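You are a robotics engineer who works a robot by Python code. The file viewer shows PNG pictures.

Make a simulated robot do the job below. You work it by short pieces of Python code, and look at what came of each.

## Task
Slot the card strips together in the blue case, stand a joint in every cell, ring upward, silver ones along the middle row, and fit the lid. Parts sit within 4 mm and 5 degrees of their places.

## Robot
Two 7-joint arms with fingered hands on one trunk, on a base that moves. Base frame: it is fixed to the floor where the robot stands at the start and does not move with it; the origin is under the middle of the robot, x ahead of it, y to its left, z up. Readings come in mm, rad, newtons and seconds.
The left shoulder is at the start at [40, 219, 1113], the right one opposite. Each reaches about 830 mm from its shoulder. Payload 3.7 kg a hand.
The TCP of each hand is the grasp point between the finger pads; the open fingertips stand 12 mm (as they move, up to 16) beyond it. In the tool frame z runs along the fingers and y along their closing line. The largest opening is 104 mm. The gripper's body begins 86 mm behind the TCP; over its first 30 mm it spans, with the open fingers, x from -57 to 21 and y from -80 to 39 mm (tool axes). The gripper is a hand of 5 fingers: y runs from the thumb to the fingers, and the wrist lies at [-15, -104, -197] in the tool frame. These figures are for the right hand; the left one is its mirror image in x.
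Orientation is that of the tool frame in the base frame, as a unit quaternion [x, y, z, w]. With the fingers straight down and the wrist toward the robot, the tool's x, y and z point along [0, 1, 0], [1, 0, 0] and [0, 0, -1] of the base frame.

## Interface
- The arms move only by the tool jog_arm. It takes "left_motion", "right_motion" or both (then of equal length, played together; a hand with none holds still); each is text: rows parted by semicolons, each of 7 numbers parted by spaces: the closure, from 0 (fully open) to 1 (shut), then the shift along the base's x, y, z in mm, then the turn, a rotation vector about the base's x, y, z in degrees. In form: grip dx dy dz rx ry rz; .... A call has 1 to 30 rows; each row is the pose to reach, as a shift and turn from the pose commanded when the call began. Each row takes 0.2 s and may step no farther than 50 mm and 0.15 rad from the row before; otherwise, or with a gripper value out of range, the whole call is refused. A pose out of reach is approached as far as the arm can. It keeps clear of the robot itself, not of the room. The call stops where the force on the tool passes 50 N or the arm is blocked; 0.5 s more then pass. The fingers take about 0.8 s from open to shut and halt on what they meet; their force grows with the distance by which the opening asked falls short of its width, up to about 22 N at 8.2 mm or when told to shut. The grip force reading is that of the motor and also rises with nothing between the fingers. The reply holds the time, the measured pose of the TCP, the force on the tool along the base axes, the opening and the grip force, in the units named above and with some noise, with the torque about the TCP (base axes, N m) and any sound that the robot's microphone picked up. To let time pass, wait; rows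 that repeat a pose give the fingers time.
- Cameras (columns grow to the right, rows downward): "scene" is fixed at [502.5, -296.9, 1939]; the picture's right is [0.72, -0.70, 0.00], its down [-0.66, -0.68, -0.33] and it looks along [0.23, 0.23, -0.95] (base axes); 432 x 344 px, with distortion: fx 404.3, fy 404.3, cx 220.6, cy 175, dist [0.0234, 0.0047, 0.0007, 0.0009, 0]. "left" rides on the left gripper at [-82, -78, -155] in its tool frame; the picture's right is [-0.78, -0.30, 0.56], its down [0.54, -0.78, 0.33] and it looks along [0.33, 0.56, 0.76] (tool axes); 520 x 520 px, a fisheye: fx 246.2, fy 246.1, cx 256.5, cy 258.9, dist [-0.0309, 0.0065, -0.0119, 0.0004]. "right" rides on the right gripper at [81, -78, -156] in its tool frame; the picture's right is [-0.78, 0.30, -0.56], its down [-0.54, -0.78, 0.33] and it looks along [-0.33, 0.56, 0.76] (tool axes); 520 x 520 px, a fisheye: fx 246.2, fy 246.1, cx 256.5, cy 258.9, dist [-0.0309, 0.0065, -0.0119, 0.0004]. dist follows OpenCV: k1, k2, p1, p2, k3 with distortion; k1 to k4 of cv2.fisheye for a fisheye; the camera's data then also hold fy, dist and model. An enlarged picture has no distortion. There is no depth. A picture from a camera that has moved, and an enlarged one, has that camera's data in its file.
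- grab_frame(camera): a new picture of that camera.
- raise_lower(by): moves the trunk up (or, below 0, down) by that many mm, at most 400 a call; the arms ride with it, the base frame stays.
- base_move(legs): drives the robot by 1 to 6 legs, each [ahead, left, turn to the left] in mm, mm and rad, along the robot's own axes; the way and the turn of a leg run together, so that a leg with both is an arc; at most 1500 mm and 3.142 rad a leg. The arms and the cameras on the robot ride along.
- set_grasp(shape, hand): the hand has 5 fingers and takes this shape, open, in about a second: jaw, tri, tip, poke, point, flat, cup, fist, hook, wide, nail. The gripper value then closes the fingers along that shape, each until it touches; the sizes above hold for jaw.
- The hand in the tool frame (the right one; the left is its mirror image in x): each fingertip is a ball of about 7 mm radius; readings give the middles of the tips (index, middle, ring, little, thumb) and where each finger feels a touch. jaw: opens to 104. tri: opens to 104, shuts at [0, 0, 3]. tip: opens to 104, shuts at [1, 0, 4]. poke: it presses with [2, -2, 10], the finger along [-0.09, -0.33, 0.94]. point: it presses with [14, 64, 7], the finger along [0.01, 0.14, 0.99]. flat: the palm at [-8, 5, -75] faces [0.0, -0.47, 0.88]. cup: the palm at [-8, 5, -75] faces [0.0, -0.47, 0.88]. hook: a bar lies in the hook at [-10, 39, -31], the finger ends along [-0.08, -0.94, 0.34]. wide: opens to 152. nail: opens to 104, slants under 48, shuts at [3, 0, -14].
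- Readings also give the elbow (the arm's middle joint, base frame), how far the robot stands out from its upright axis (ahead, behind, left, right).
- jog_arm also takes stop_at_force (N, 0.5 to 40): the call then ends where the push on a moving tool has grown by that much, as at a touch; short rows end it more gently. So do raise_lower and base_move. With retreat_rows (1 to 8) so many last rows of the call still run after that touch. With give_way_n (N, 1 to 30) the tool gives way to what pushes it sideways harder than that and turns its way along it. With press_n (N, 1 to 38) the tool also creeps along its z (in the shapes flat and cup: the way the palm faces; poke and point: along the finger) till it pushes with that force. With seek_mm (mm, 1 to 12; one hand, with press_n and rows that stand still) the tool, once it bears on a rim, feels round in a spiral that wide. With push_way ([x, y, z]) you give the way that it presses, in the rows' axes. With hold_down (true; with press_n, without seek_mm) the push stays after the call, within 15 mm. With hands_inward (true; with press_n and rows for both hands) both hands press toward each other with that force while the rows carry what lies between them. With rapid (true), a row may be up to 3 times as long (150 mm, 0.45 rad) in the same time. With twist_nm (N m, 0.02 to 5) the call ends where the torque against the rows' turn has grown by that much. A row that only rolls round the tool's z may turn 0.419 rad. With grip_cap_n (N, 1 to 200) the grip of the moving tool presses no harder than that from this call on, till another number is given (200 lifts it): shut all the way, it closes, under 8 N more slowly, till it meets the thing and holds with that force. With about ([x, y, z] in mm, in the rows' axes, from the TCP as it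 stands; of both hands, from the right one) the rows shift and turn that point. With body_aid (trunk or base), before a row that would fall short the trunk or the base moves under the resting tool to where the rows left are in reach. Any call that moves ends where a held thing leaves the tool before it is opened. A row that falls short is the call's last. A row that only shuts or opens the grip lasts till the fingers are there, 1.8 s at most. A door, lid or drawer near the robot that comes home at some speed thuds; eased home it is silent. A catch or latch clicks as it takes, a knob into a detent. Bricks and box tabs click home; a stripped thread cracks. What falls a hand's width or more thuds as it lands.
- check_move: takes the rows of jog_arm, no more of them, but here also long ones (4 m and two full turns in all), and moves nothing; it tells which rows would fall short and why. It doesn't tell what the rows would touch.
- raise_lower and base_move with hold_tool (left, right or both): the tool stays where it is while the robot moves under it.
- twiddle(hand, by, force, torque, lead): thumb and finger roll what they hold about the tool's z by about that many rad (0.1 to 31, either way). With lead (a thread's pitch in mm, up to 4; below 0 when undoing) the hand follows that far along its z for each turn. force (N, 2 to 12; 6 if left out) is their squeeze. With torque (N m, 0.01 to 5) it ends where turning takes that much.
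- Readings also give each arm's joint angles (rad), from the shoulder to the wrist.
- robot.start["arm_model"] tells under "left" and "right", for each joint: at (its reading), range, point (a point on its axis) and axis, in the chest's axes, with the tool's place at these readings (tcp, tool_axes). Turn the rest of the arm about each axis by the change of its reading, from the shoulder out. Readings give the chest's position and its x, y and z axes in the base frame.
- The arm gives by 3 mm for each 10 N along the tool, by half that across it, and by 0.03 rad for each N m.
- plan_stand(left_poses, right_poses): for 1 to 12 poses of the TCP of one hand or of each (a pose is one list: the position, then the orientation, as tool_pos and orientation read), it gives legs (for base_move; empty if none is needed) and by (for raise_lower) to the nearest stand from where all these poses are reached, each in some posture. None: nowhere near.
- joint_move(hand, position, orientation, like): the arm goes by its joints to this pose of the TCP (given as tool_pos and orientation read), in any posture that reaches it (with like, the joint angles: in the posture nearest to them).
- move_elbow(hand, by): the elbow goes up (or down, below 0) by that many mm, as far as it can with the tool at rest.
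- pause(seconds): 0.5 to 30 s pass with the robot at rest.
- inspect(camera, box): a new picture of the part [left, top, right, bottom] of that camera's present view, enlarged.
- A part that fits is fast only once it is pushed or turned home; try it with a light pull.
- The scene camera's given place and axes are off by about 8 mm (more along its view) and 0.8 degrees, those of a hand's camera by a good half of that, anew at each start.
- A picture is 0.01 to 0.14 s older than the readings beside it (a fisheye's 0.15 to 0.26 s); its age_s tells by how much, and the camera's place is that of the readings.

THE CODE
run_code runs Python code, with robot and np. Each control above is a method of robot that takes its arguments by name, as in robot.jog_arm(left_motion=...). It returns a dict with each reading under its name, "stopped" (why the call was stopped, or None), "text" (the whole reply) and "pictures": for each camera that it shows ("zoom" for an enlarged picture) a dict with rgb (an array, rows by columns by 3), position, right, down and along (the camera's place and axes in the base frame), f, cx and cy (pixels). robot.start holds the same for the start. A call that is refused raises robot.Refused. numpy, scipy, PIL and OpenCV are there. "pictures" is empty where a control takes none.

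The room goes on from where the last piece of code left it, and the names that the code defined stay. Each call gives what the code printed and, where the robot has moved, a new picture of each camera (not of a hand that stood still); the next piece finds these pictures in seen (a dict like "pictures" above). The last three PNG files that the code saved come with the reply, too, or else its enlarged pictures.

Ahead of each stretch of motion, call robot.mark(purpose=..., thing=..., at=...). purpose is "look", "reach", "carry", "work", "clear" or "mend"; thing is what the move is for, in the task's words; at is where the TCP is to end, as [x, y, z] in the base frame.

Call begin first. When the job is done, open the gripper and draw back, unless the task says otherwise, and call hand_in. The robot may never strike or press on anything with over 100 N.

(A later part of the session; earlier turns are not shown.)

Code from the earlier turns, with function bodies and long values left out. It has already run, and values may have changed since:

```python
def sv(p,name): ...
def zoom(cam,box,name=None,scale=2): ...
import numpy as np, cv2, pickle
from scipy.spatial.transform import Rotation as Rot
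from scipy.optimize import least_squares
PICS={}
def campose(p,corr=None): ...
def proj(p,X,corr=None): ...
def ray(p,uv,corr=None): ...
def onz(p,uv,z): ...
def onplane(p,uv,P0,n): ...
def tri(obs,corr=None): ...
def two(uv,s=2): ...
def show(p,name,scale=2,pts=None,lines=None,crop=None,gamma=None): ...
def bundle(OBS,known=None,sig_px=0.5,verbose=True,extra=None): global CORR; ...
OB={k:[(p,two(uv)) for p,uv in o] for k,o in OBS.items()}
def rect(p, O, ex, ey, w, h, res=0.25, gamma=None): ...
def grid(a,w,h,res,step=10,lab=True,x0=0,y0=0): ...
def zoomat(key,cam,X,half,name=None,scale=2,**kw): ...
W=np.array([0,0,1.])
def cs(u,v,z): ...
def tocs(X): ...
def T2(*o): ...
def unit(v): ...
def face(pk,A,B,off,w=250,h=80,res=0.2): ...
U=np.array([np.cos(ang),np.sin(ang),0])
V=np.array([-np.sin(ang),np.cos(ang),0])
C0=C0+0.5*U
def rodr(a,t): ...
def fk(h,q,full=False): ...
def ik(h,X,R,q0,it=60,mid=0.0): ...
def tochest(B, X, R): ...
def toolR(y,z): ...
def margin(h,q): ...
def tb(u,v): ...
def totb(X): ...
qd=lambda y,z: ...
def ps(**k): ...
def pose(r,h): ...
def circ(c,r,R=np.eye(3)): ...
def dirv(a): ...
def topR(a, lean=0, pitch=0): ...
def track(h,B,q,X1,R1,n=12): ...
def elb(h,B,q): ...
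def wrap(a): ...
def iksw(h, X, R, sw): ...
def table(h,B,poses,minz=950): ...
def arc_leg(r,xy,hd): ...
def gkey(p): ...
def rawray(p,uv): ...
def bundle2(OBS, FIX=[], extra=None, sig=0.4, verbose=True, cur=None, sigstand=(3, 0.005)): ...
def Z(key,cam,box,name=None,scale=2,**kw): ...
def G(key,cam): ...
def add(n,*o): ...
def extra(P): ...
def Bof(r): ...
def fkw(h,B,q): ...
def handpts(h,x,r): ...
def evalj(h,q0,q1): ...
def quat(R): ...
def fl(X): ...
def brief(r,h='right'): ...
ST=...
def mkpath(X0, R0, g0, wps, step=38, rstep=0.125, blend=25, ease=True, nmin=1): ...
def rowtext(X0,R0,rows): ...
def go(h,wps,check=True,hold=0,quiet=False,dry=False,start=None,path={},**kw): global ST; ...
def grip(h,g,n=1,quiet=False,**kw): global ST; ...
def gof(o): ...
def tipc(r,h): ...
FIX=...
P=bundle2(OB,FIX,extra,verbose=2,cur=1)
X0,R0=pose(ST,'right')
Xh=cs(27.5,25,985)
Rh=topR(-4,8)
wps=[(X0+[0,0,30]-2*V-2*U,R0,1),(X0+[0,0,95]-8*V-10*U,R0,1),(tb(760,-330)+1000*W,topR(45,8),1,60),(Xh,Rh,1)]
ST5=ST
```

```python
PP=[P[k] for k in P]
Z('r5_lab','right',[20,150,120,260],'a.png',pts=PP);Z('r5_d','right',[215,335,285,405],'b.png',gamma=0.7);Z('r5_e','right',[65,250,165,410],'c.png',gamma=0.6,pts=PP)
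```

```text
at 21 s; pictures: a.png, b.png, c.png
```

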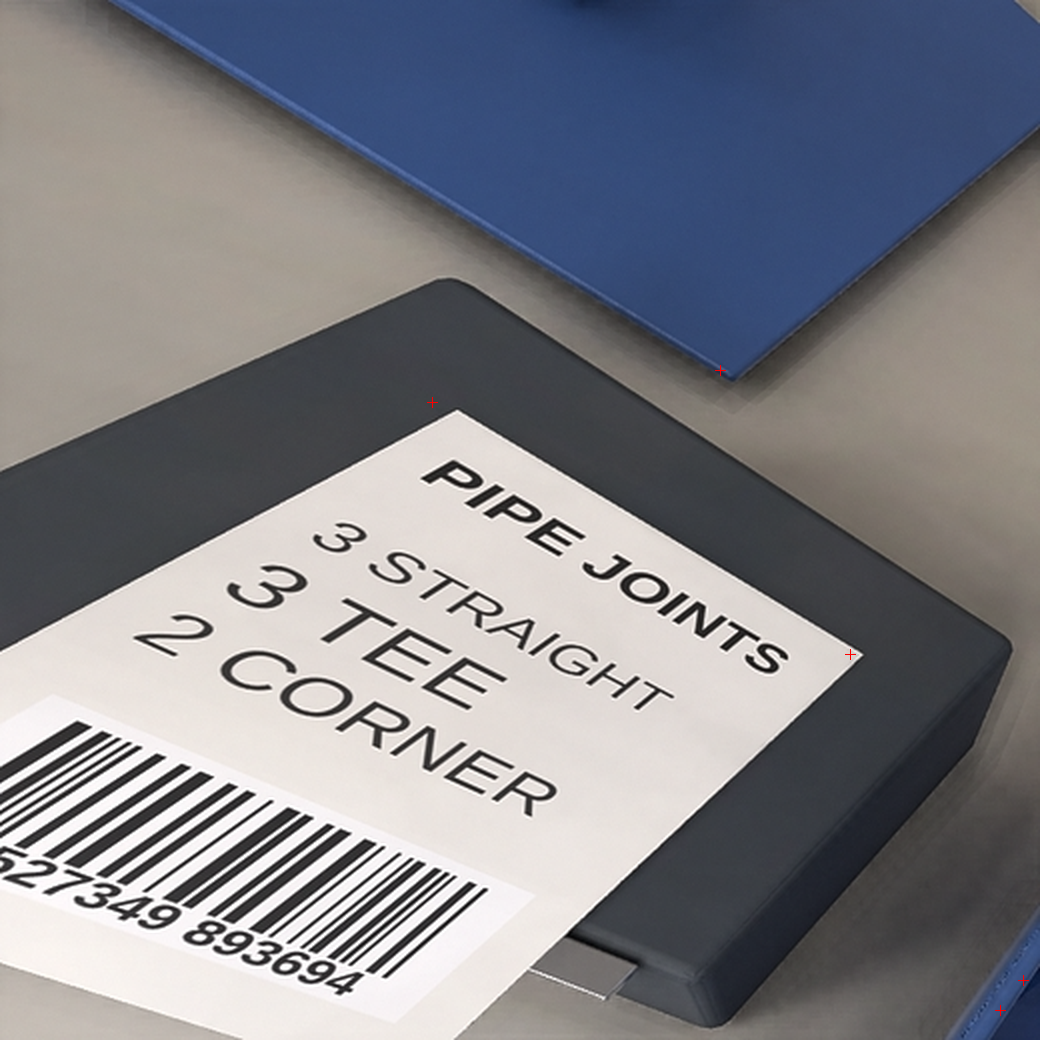

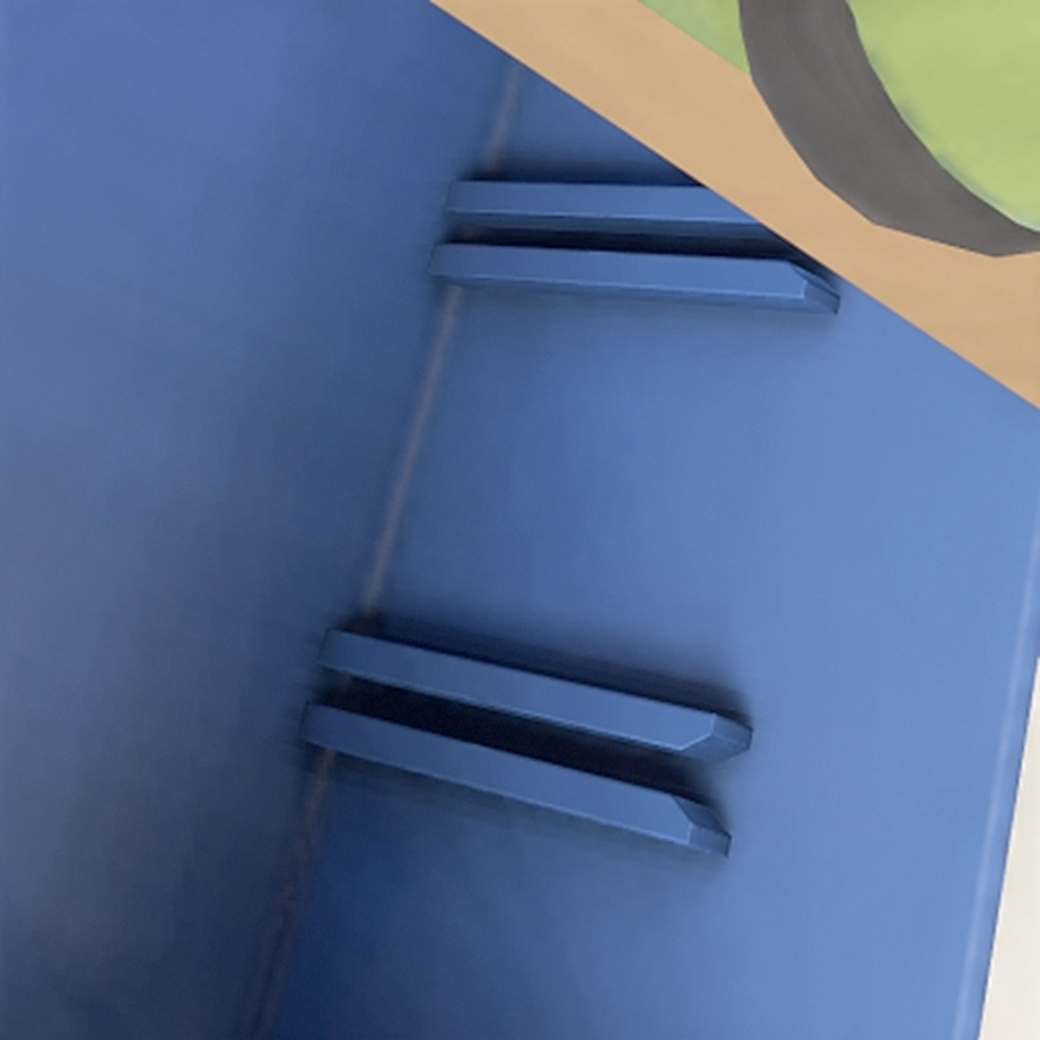

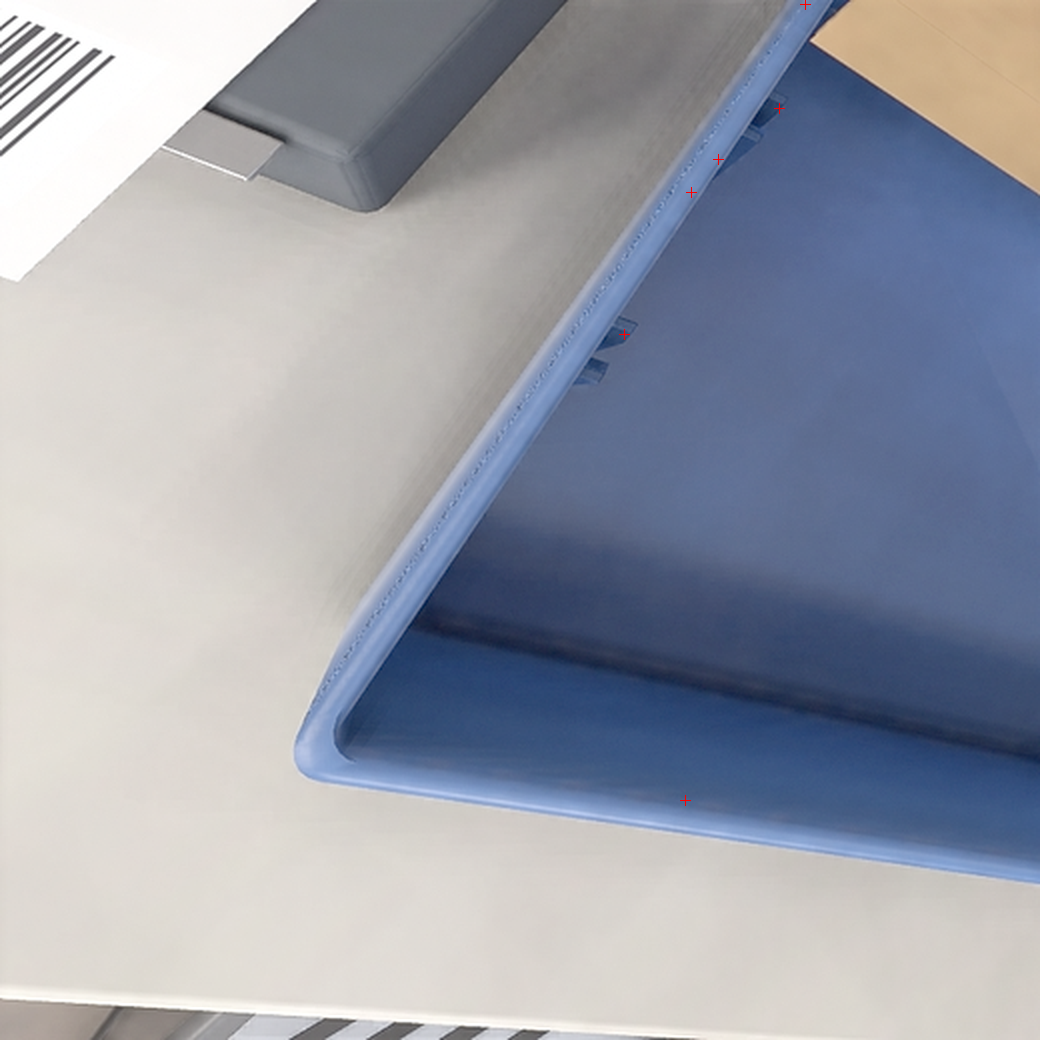

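```python
for n in ('rLnf_t','rLff_t','rLff_b','rLfn_b'): OB.pop(n,None)
add('pl_fl',('r5_lab',(457,409)));add('pl_fr',('r5_lab',(864,654)));add('lid_nr',('r5_lab',(733,377)));add('pl_nr',('r5_e',(18,282)))
add('Lff_t',('r5_e',(788,98)),('rib_l2',(318,274)),('rib_r2',(247,757)))
add('Lfn_t',('r5_e',(759,143)),('rib_l2',(352,317)),('rib_r2',(220,769)))
add('Lnf_t',('r5_e',(638,322)),('rib_l2',(485,537)),('rib_r2',(103,819)))
add('Lnn_t',('r5_e',(603,376)),('rib_l2',(523,587)),('rib_r2',(65,833)))
add('Rnf_t',('r5_d',(716,713)),('rib_l',(513,564)))
add('Rnn_t',('r5_d',(687,844)),('rib_l',(556,606)))
add('Rfn_t',('r5_d',(802,300)),('rib_l',(308,416)))
add('Rnn_w',('r5_d',(727,857)),('rib_l',(594,583)))
add('Rfn_w',('r5_d',(837,314)),('rib_l',(338,393)))
add('Rnn_b',('r5_d',(302,740)),('rib_l',(619,736)))
add('Rfn_b',('r5_d',(430,274)),('rib_l',(396,559)))
add('Lfn_b',('rib_l2',(537,369)),('rib_r2',(355,950)),('cs_s',(418,418)))
add('Lnn_b',('rib_l2',(703,611)),('cs_s',(294,586)))
add('board_nl',('s5',(706,521)))
P=bundle2(OB,FIX,extra,verbose=1,cur=1)
for k in P:
    if k[0] in 'LR' and k[1] in 'nf' or k[:3] in('lab','flo','pl_'): print(k,tocs(P[k]),tri(OB[k])[1])
for k in ('Lb_l','Lb_r','S1_l','S1_r','board_nl','tab_fr'): print(k,P[k],totb(P[k]))
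for k,p in PICS.items():
    if 'dpose' in p and k in('B1','C1','r1_st','l1_lab','r2_st','r3_st','r5_a'): print(k,p['dpose'][:3],np.degrees(p['dpose'][3:]).round(2).tolist())
```

```text
scene [ 1.3  3.  -4.2] [0.22, -0.02, -0.36]
left [-3.7 -1.5 -2.9] [-0.03, 0.31, 0.24]
right [-0.3 -1.4  6.1] [0.14, -0.14, -0.16]
stands [0] [[ 0.5 -0.4]] [0.01]
groups 0.46 0.0015
fix hl_l [0.7 2.3 1.6]
fix hr_r [-0.3  0.5 -0.5]
fix hr_r [-0.2  0.4 -0.4]
fix r3_st [-0.1  0.1  0. ]
fix r3_st [0.1 0.  0.1]
fix s_h3 [0.1 1.1 0. ]
fix s_h3 [0.3 2.6 0. ]
lab_tl [-89.   55.4 877.2] [0.0, 0.0, 0.1]
lab_tr [-89.  -55.1 877.3] [0.0, 0.5, 0.6]
lab_br [-89.1 -54.2 848.8] [0.1, 0.1, 0.1]
pl_fl [ 70.7 260.2 877.8] [0.2, 0.3, 0.1, 0.3, 0.4]
pl_fr [ 70.  184.3 877.3] [0.2, 0.1, 0.2, 0.2]
pl_nr [-43.7 185.3 876.8] [0.2, 0.3, 0.2, 0.5]
pl_nl [-42.9 261.1 877. ] [0.2, 0.4, 0.4, 0.2, 0.4]
floor_fl [ 87.6 112.9 807.6] [0.1, 0.1, 0.4, 0.3]
Lff_t [ 35.7 109.5 877.8] [0.4, 0.3, 0.5]
Lfn_t [ 24.  109.1 878.1] [0.5, 1.2, 0.6]
Lnf_t [-18.7 109.4 877.5] [0.3, 0.6, 0.3]
Lnn_t [-29.6 109.1 877.3] [0.4, 1.0, 1.0]
Rnf_t [ -18.2 -108.7  876.5] [0.2, 0.2]
Rnn_t [ -29.8 -106.7  879. ] [0.7, 0.7]
Rfn_t [  24.7 -107.   878.5] [0.6, 0.6]
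Rnn_w [ -30.2 -113.5  877.8] [0.1, 0.1]
Rfn_w [  24.8 -113.6  877.5] [0.2, 0.2]
Rnn_b [ -30.8 -107.9  807.9] [0.2, 0.2]
Rfn_b [  24.3 -108.3  806.6] [0.3, 0.3]
Lfn_b [ 24.1 109.6 806.9] [0.3, 0.3, 0.2]
Lnn_b [-31.5 109.  808.2] [0.2, 0.2]
Lb_l [1097.9 -111.5  869.3] [1039.2 -371.5]
Lb_r [1149.5 -331.9  869.7] [1036.4 -597.8]
S1_l [ 981.8 -136.9  869.7] [ 920.3 -368.2]
S1_r [1022.1 -304.   869.6] [ 919.4 -540.2]
board_nl [714.4 -73.4 808.4] [ 676.  -242.5]
tab_fr [1220.9 -409.   800.5] [1087.3 -689.8]
B1 [ 0.5 -0.7  0. ] [-0.05, -0.03, -0.04]
C1 [ 0.5 -0.1  0. ] [0.03, -0.02, 0.02]
r1_st [ 0.2  0.4 -0.1] [0.01, 0.0, -0.0]
l1_lab [ 0.3 -0.2 -0.1] [-0.08, -0.06, -0.05]
r2_st [ 0.  -0.3 -0.5] [-0.08, 0.01, -0.08]
r3_st [-0.2  0.3  0.2] [0.09, -0.01, 0.07]
r5_a [-0.4  0.   0.4] [0.03, 0.05, 0.06]
at 21 s; pictures: none, as the robot has not moved
```

```python
C0=C0+2.9*U+0.7*V
lib8=r'''
def fitpose(obs,X0,R0,prior=(10,0.3),extra=None,verbose=True):
    # obs: (pic,uv(2x),model point) or (pic,uv,model point A,model point B) for a point on an edge
    rays=[ray(o[0],two(o[1])) for o in obs]
    def res(x):
        R=Rot.from_rotvec(x[3:]).as_matrix()@R0; X=X0+x[:3]; r=[]
        for o,(t,d) in zip(obs,rays):
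            A=X+R@np.array(o[2],float); dist=np.linalg.norm(A-t); sg=0.15+dist*0.0006
            if len(o)==3: v=A-t; r+=list((v-d*(v@d))/sg)
            else:
                e=R@(np.array(o[3],float)-np.array(o[2],float)); n=np.cross(e,d); n/=np.linalg.norm(n); r.append((A-t)@n/sg)
        r+=list(x[:3]/prior[0])+list(x[3:]/prior[1])
        if extra: r+=list(extra(X,R))
        return np.array(r)
    s=least_squares(res,np.zeros(6),x_scale=[1,1,1,.01,.01,.01],loss='soft_l1',f_scale=2)
    R=Rot.from_rotvec(s.x[3:]).as_matrix()@R0; X=X0+s.x[:3]
    if verbose:
        sd=np.sqrt(np.diag(np.linalg.inv(s.jac.T@s.jac))); print('sd',sd[:3].round(2).tolist(),np.degrees(sd[3:]).round(2).tolist())
        out=[]
        for o,(t,d) in zip(obs,rays):
            A=X+R@np.array(o[2],float)
            if len(o)==3: v=A-t; out.append(round(float(np.linalg.norm(v-d*(v@d))),2))
            else:
                n=np.cross(R@(np.array(o[3],float)-np.array(o[2],float)),d); out.append(round(float((A-t)@n/np.linalg.norm(n)),2))
        print('res',out)
    return X,R
# strip frame: x along (as the tool's x), y through (away from the thumb), z down from the top edge
LL,LS,SH,TH,PIT=113.1,85.8,60.,1.5,54.7
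def stripwire(long):
    L=LL if long else LS; out=[]
    for y in (-TH,TH):
        if long:
            p=[(L,60),(L,0)]
            for c in (PIT,0,-PIT): p+=[(c+5,0),(c+2,3),(c+2,30.5),(c-2,30.5),(c-2,3),(c-5,0)]
            p+=[(-L,0),(-L,60),(L,60)]
        else:
            p=[(L,0),(L,60)]
            for c in (PIT/2,-PIT/2): p+=[(c+5,60),(c+2,57),(c+2,29.5),(c-2,29.5),(c-2,57),(c-5,60)]
            p+=[(-L,60),(-L,0),(L,0)]
        out.append(np.array([(a,y,b) for a,b in p],float))
    return out
def xf(wire,X,R): return [w@R.T+X for w in wire]
IU,IV,ZF,ZR=86.9,114.2,807.,910.5
def casewire():
    out=[]
    for du,z in ((0,ZR),(4,ZR)):
        out.append([cs(a*(IU+du),b*(IV+du),z) for a,b in ((1,1),(1,-1),(-1,-1),(-1,1),(1,1))])
    for sv in (1,-1):
        for c in (27.2,-27.2):
            for s in (1,-1):
                out.append([cs(c+s*5.5,sv*108.5,ZF),cs(c+s*5.5,sv*108.5,877.7),cs(c+s*4.5,sv*108.5,877.7),cs(c+s*2,sv*108.5,873),cs(c+s*2,sv*108.5,ZF)])
    return out
def reportstrip(X,R,L):
    for n,pt in (('+top',(L,0,0)),('+bot',(L,0,60)),('-top',(-L,0,0)),('-bot',(-L,0,60))): print('  ',n,tocs(X+R@np.array(pt,float)))
'''
exec(lib8)
Xt,Rt=pose(ST5,'right')
obs=[('r5_a',(448,279),(LL,-TH,0)),('r5_a',(458,260),(LL,TH,0)),('r5_a',(233,467),(LL,-TH,60)),('r5_a',(706,660),(PIT+2,-TH,30.5)),('r5_a',(729,679),(PIT-2,-TH,30.5)),
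('r5_a',(833,586),(PIT+5,-TH,0)),('r5_a',(897,636),(PIT-5,-TH,0)),
('r5_b',(473,301),(-LL,-TH,60)),('r5_b',(703,305),(-LL,-TH,0)),('r5_b',(716,304),(-LL,TH,0)),('s5',(618,446),(-LL,-TH,60)),
('r5_d',(432,0),(LL,-TH,60),(-LL,-TH,60)),('r5_d',(1039,408),(LL,-TH,60),(-LL,-TH,60))]
Xs,Rs=fitpose(obs,Xt-25*V+[0,0,9],topR(0))
reportstrip(Xs,Rs,LL); Hx,HR=Rt.T@(Xs-Xt),Rt.T@Rs; print(Hx,np.degrees(Rot.from_matrix(HR).as_rotvec()))
L=xf(stripwire(True),Xs,Rs)+casewire()
show('r5_a','a.png',lines=L,gamma=0.8);show('r5_b','b.png',lines=L,gamma=0.7);show('s5','c.png',lines=L,gamma=0.8)
```

```text
sd [0.25, 0.13, 0.36] [0.14, 0.23, 0.1]
res [0.27, 0.3, 0.41, 0.19, 0.23, 0.48, 0.34, 0.07, 1.76, 2.13, 3.98, 0.05, -0.19]
   +top [ 32.4 113.5 998.3]
   +bot [ 27.6 115.5 938.5]
   -top [  11.6 -111.7  992.4]
   -bot [   6.9 -109.7  932.6]
[-25.3  -1.   -5.4] [4.8 9.3 1.3]
at 21 s; pictures: a.png, b.png, c.png
```

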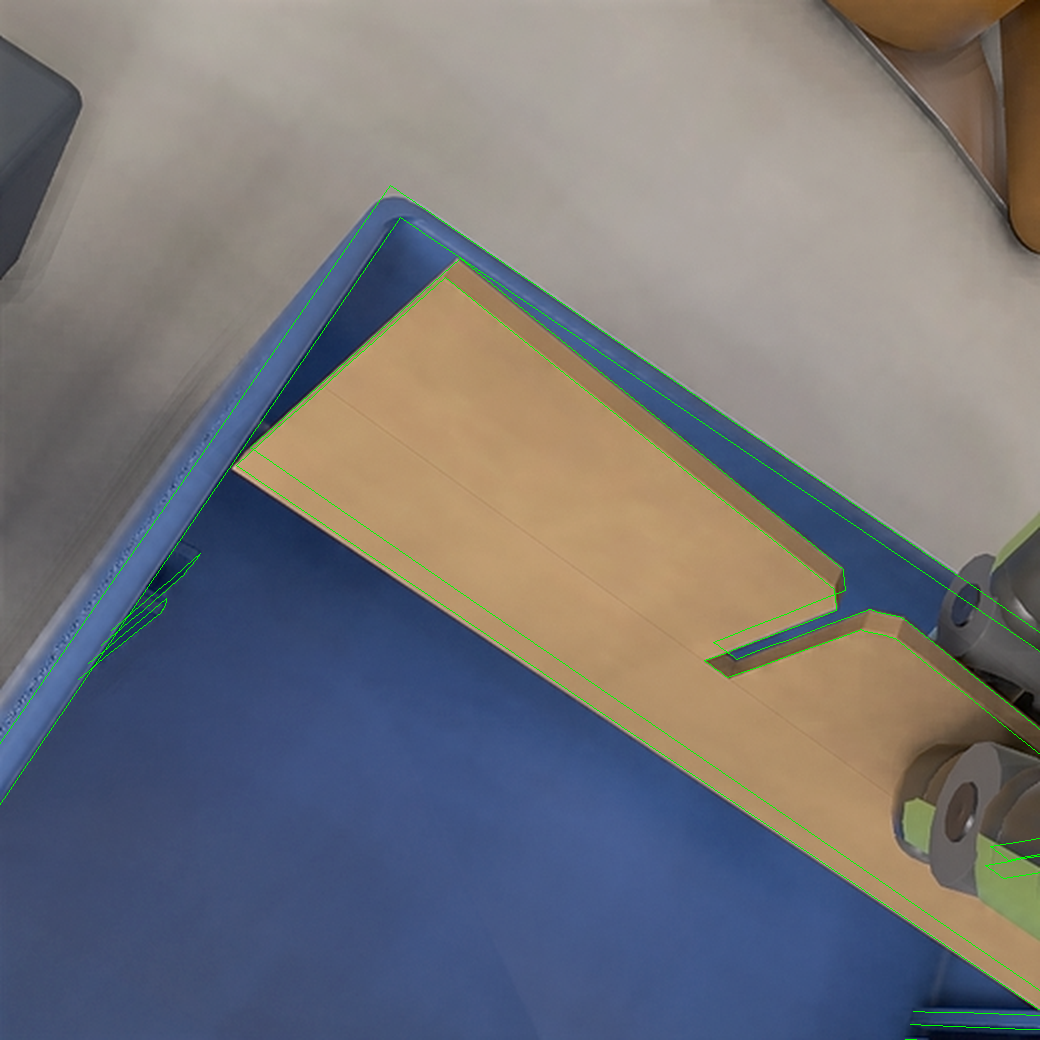

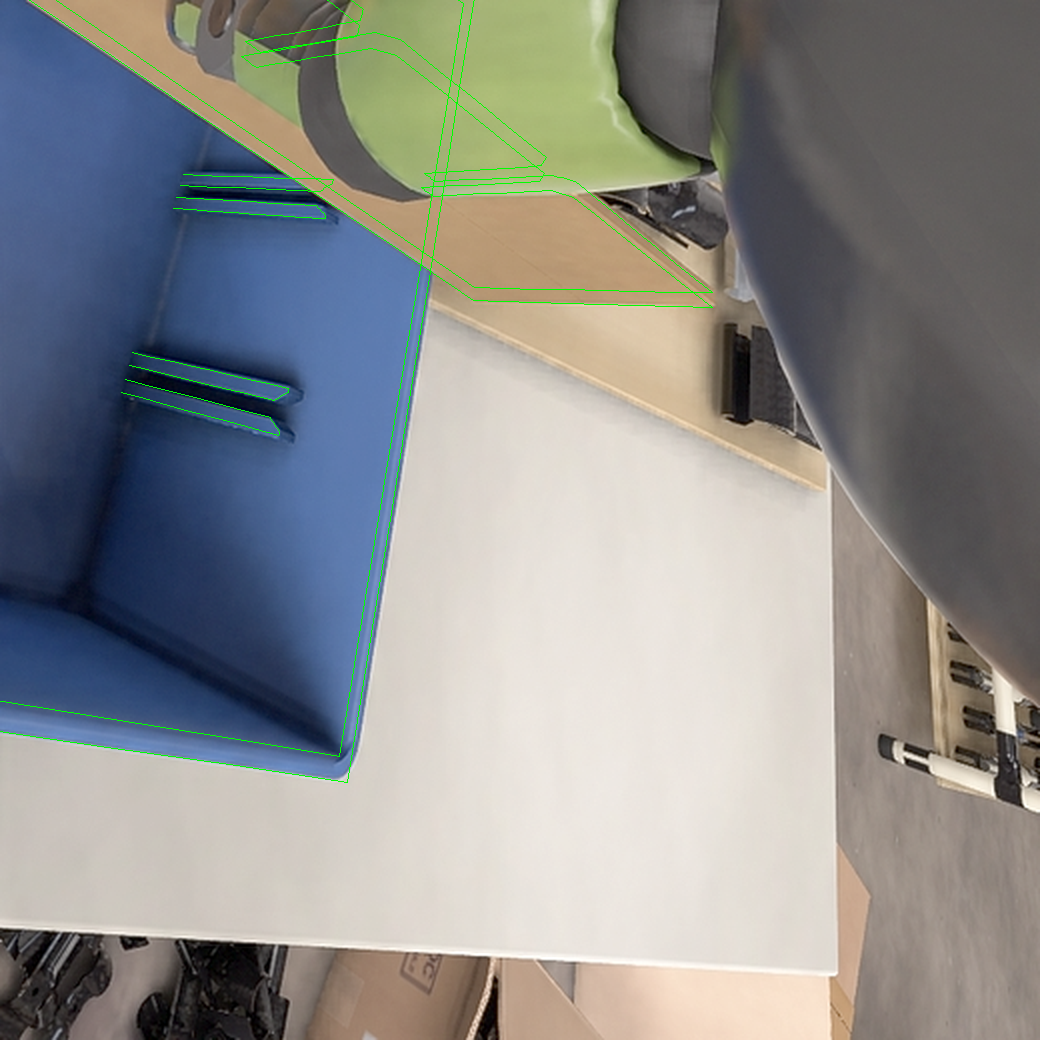

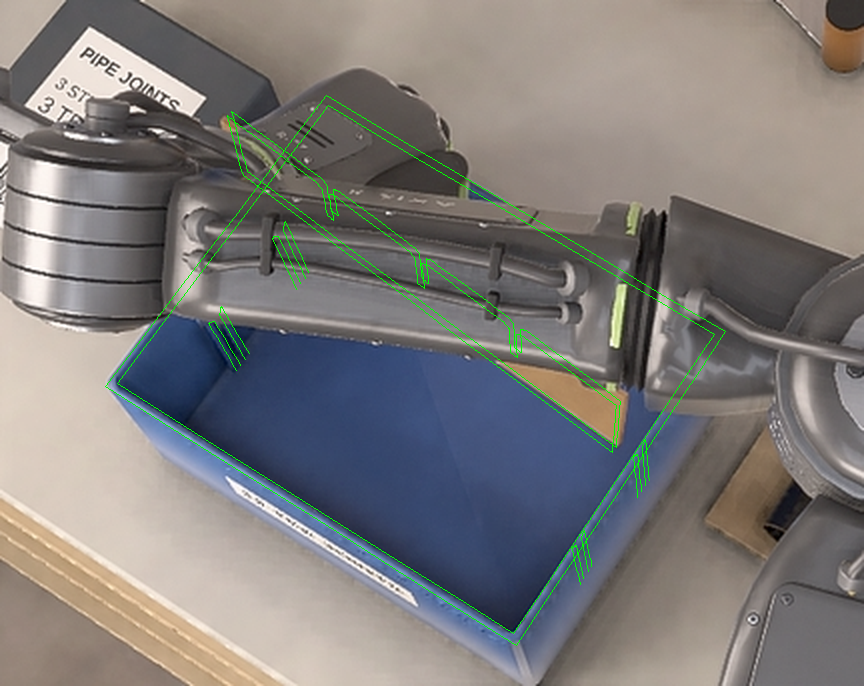

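```python
zoomat('s5r','scene',Xs+Rs@[-LL,0,30],18,'a.png',gamma=0.8)
Z('r5_f','right',[285,340,355,400],'b.png')
G('l5','left'); print(proj('l5',[Xs+Rs@[LL,0,0],Xs+Rs@[LL,0,60],Xs+Rs@[-LL,0,60]]))
Z('l5_a','left',[430,225,520,345],'c.png',lines=L,gamma=0.7)
```

```text
[[450.9 255.1]
 [441.6 275.7]
 [550.3 308.7]]
at 21 s; pictures: a.png, b.png, c.png
```

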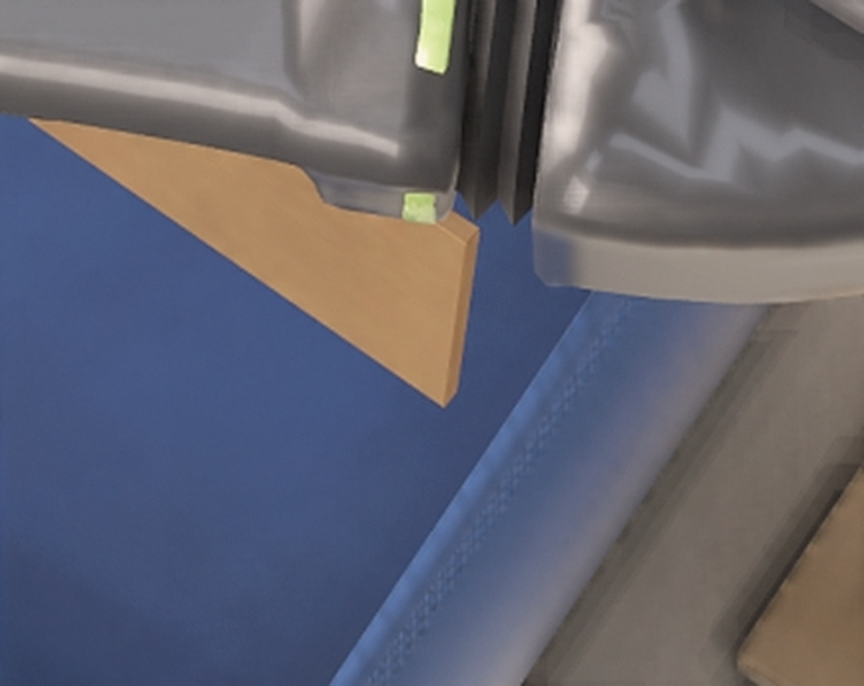

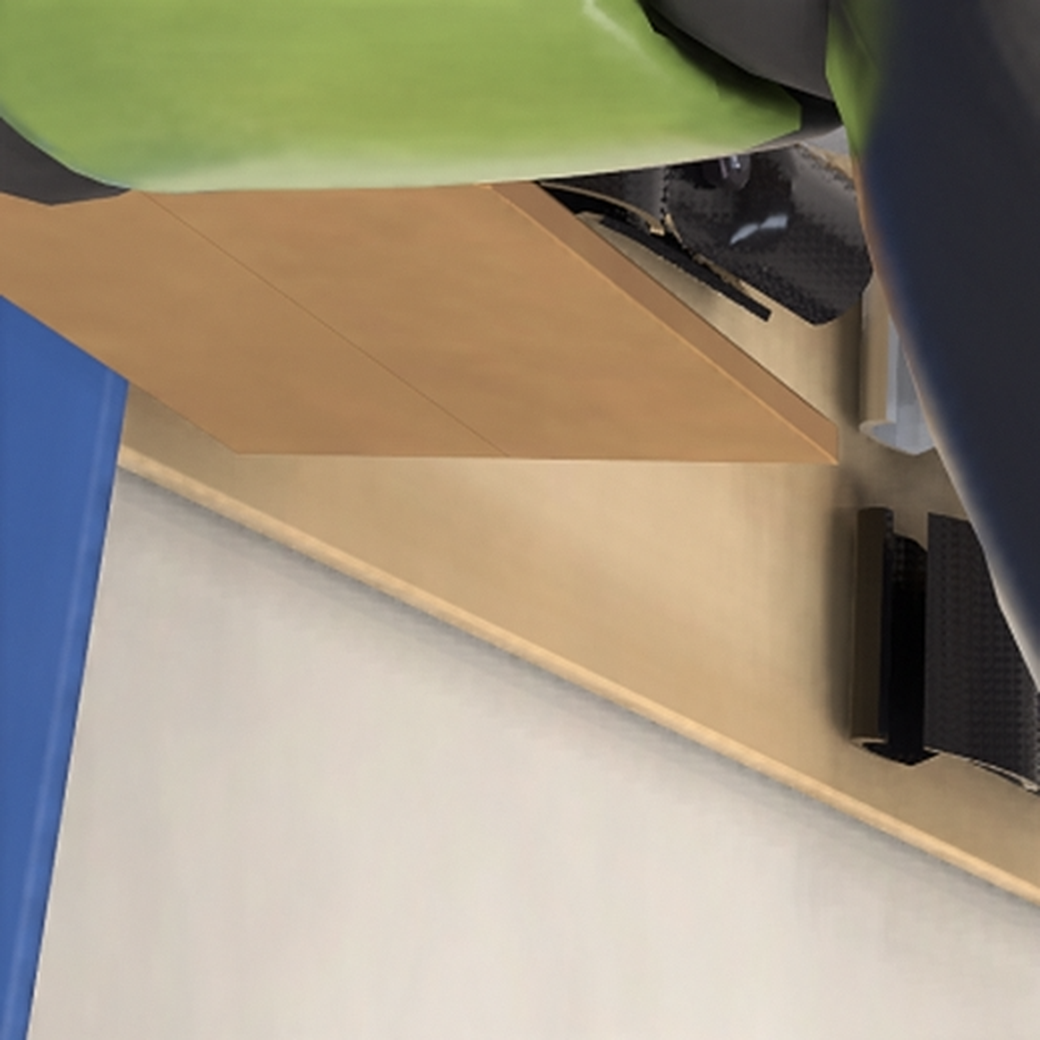

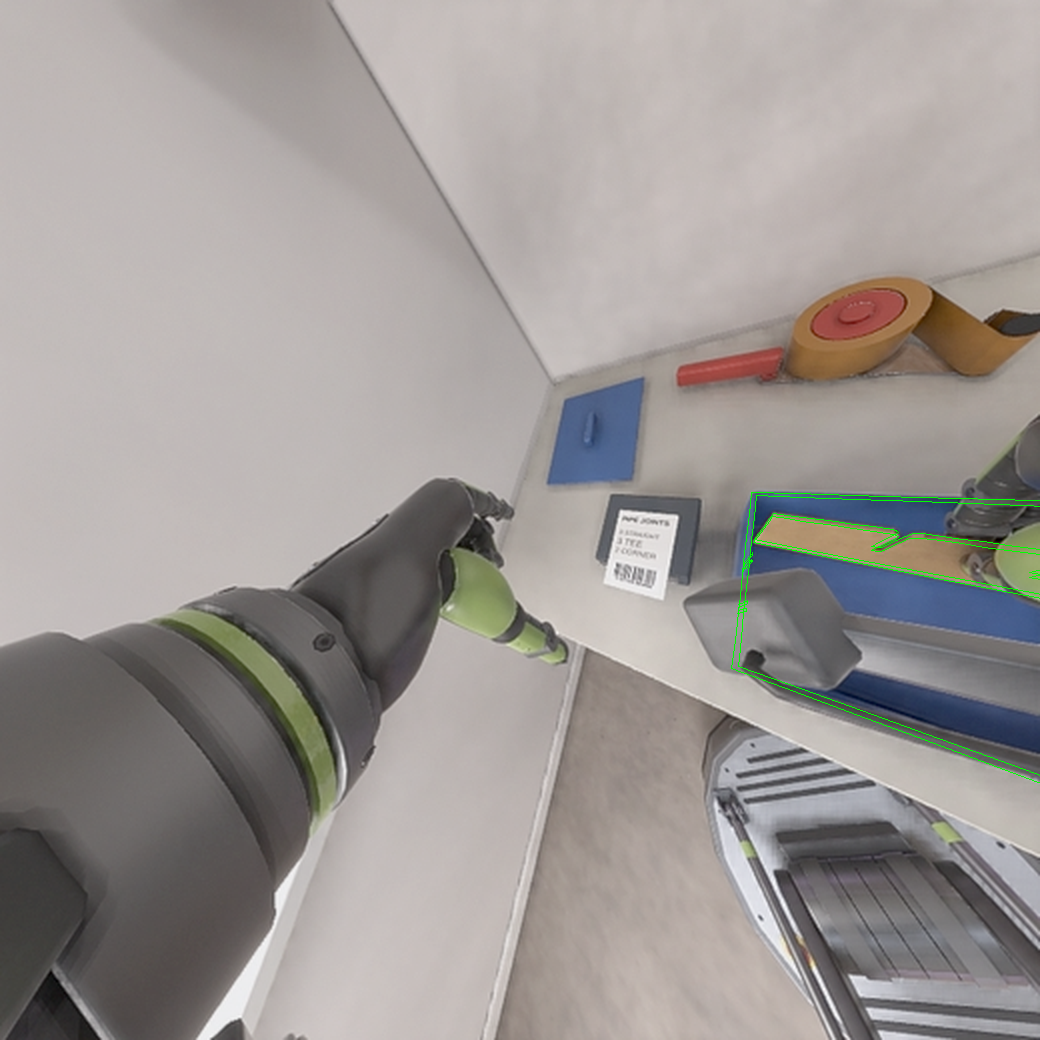

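```python
def sobs(LL,SH=60):
  return [('r5_a',(448,279),(LL,-TH,0)),('r5_a',(458,260),(LL,TH,0)),('r5_a',(233,467),(LL,-TH,SH)),('r5_a',(706,660),(PIT+2,-TH,SH/2+.5)),('r5_a',(729,679),(PIT-2,-TH,SH/2+.5)),
('r5_a',(833,586),(PIT+5,-TH,0)),('r5_a',(897,636),(PIT-5,-TH,0)),
('r5_f',(237,453),(-LL,-TH,SH)),('r5_f',(837,463),(-LL,-TH,0)),('r5_f',(836,426),(-LL,TH,0)),
('s5r',(444,408),(-LL,-TH,SH)),('s5r',(458,394),(-LL,TH,SH)),('s5r',(467,241),(-LL,-TH,0)),('s5r',(480,229),(-LL,TH,0)),('s5r',(28,119),(LL,-TH,SH),(-LL,-TH,SH)),
('r5_d',(432,0),(LL,-TH,SH),(-LL,-TH,SH)),('r5_d',(1039,408),(LL,-TH,SH),(-LL,-TH,SH))]
for LL_,SH_ in ((113.1,60),(113.1,61),(112.7,60)):
    Xs,Rs=fitpose(sobs(LL_,SH_),Xt-25*V+[0,0,9],topR(0)); reportstrip(Xs,Rs,LL_)
print(tocs(T2(('r5_f',(237,453)),('s5r',(444,408)))[0]),T2(('r5_f',(237,453)),('s5r',(444,408)))[1])
print(tocs(T2(('r5_f',(837,463)),('s5r',(467,241)))[0]),T2(('r5_f',(837,463)),('s5r',(467,241)))[1])
```

```text
sd [0.23, 0.13, 0.33] [0.14, 0.21, 0.09]
res [0.26, 0.24, 0.5, 0.16, 0.16, 0.3, 0.14, 0.18, 0.26, 0.32, 3.22, 3.08, 4.21, 3.7, -1.0, 0.16, 0.32]
   +top [ 32.6 113.4 997.8]
   +bot [ 27.3 115.1 938. ]
   -top [  12.6 -111.9  993. ]
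   -bot [   7.3 -110.1  933.2]
sd [0.24, 0.13, 0.34] [0.15, 0.2, 0.09]
res [0.22, 0.28, 0.62, 0.19, 0.26, 0.31, 0.12, 0.65, 0.29, 0.38, 3.12, 2.94, 4.19, 3.67, -0.89, 0.13, 0.29]
   +top [ 32.7 113.3 997.6]
   +bot [ 27.8 114.9 937.8]
   -top [  12.6 -111.9  993.2]
   -bot [   7.6 -110.3  933.4]
sd [0.25, 0.14, 0.35] [0.15, 0.21, 0.09]
res [0.14, 0.37, 0.7, 0.16, 0.21, 0.23, 0.17, 0.22, 0.24, 0.31, 3.44, 3.35, 4.53, 4.08, -1.07, 0.15, 0.3]
   +top [ 32.4 113.2 998. ]
   +bot [ 27.1 115.  938.3]
   -top [  12.5 -111.2  993.4]
   -bot [   7.2 -109.5  933.6]
[   7.3 -110.6  933.3] [1.7, 1.7]
[  13.2 -113.   992.9] [2.1, 2.1]
at 21 s; pictures: none, as the robot has not moved
```

```python
Xs,Rs=fitpose(sobs(113.1),Xt-25*V+[0,0,9],topR(0),verbose=False)
for uv,pt in (((444,408),(-LL,-TH,60)),((467,241),(-LL,-TH,0))):
    A=Xs+Rs@np.array(pt); print(tocs(A),tocs(onz('s5r',two(uv),A[2])))
for uv in ((330,686),(590,292)): print('rim inner',tocs(onz('s5r',two(uv),909.5)))
L=xf(stripwire(True),Xs,Rs)+casewire()
show('s5r','a.png',lines=L,gamma=0.8)
zoomat('s5l','scene',Xs+Rs@[LL,0,0],14,'b.png',gamma=0.8,lines=L)
Z('r5_f2','right',[285,340,355,400],'c.png',lines=L)
```

```text
[   5.8 -110.   933.4] [   9.  -110.5  933.4]
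[  11.1 -111.7  993.1] [  15.3 -112.8  993.1]
rim inner [ -27.4 -114.3  909.5]
rim inner [  40.  -113.8  909.5]
at 21 s; pictures: a.png, b.png, c.png
```

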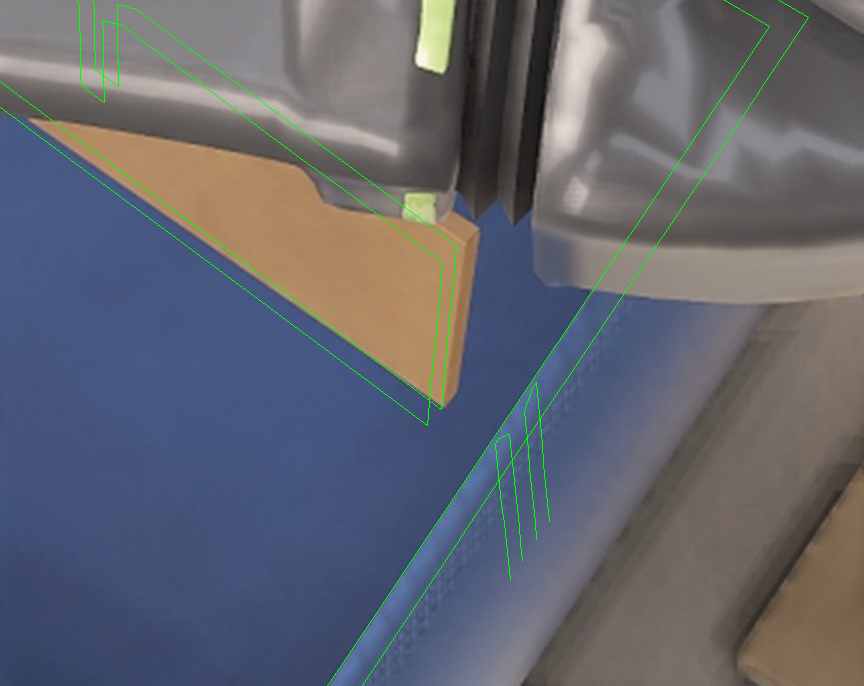

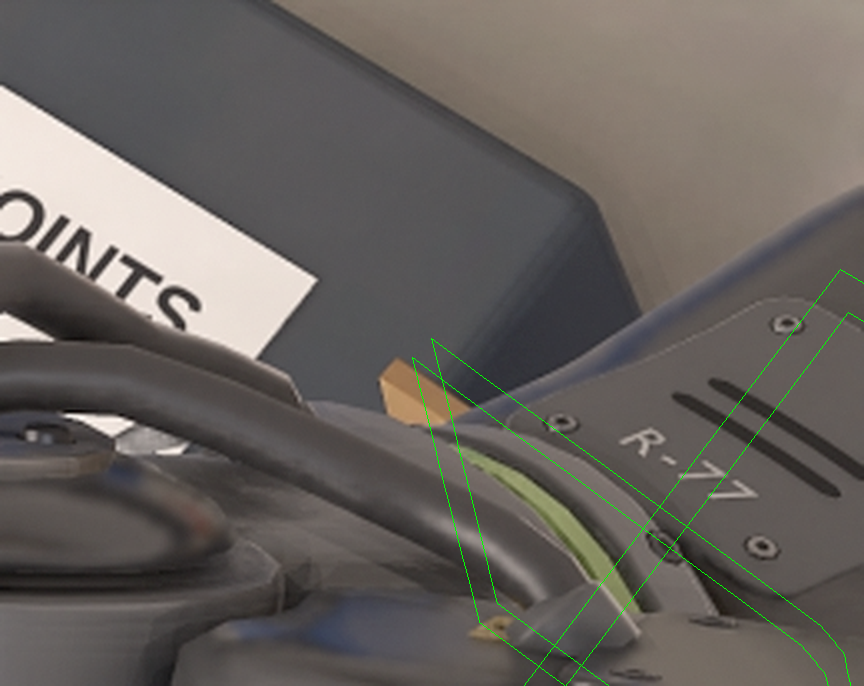

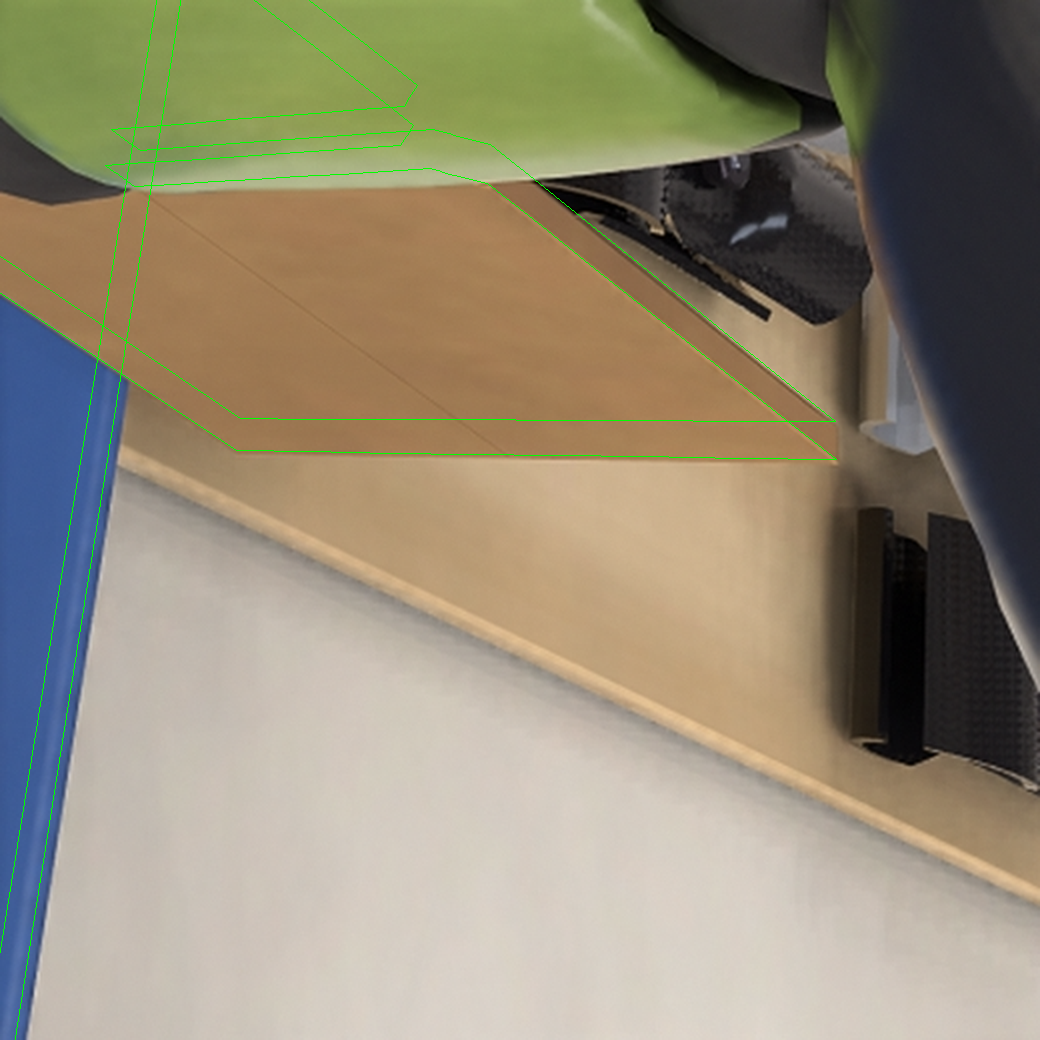

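```python
ST=robot.pause(seconds=0.6); brief(ST); ST6=ST
zoomat('s6r','scene',Xs+Rs@[-LL,0,30],18,'a.png',gamma=0.8,lines=L)
Z('r6_a','right',[110,195,265,335],'b.png',gamma=0.8,lines=L)
Z('r6_f','right',[285,340,355,400],'c.png',lines=L)
print(PICS['r6_f']['position'],PICS['r5_f']['position'],PICS['r6_f']['age_s'],PICS['s6r']['age_s'])
```

```text
t 22.0 stopped None | tcp uvz [671.  -72.5 986.6] case [24.5 25. ] yaw -3.5 z-axis [-0.008, -0.134, -0.991] | F [0.6, -0.5, 0.2] M [0.01, -0.01, -0.02] open 0.0 gf 22.0
   q [1.76, 0.52, -1.58, 1.79, 1.2, -2.0, 1.88] elbow [ 671. -333. 1166.] chest z 1110.5 tips [[11.2, 2.6, 2.5], [-6.5, 6.9, 3.7], [-25.5, -5.2, -65.8], [-36.8, -5.0, -70.6], [-1.6, -5.7, 3.2]]
   > left_mean force: [0.02, 0.13, 0.0]
   > right_mean force: [-0.03, 0.13, -0.1]
   > right_touch: [[9.7, -1.9, 2.8], [-8.4, 2.9, 4.1], -, -, [0.3, -2.4, 3.1]]
[ 574.9  175.5 1128.3] [ 574.8  175.4 1128.4] 0.176 0.052
at 22 s; pictures: scene, a.png, b.png, c.png
```

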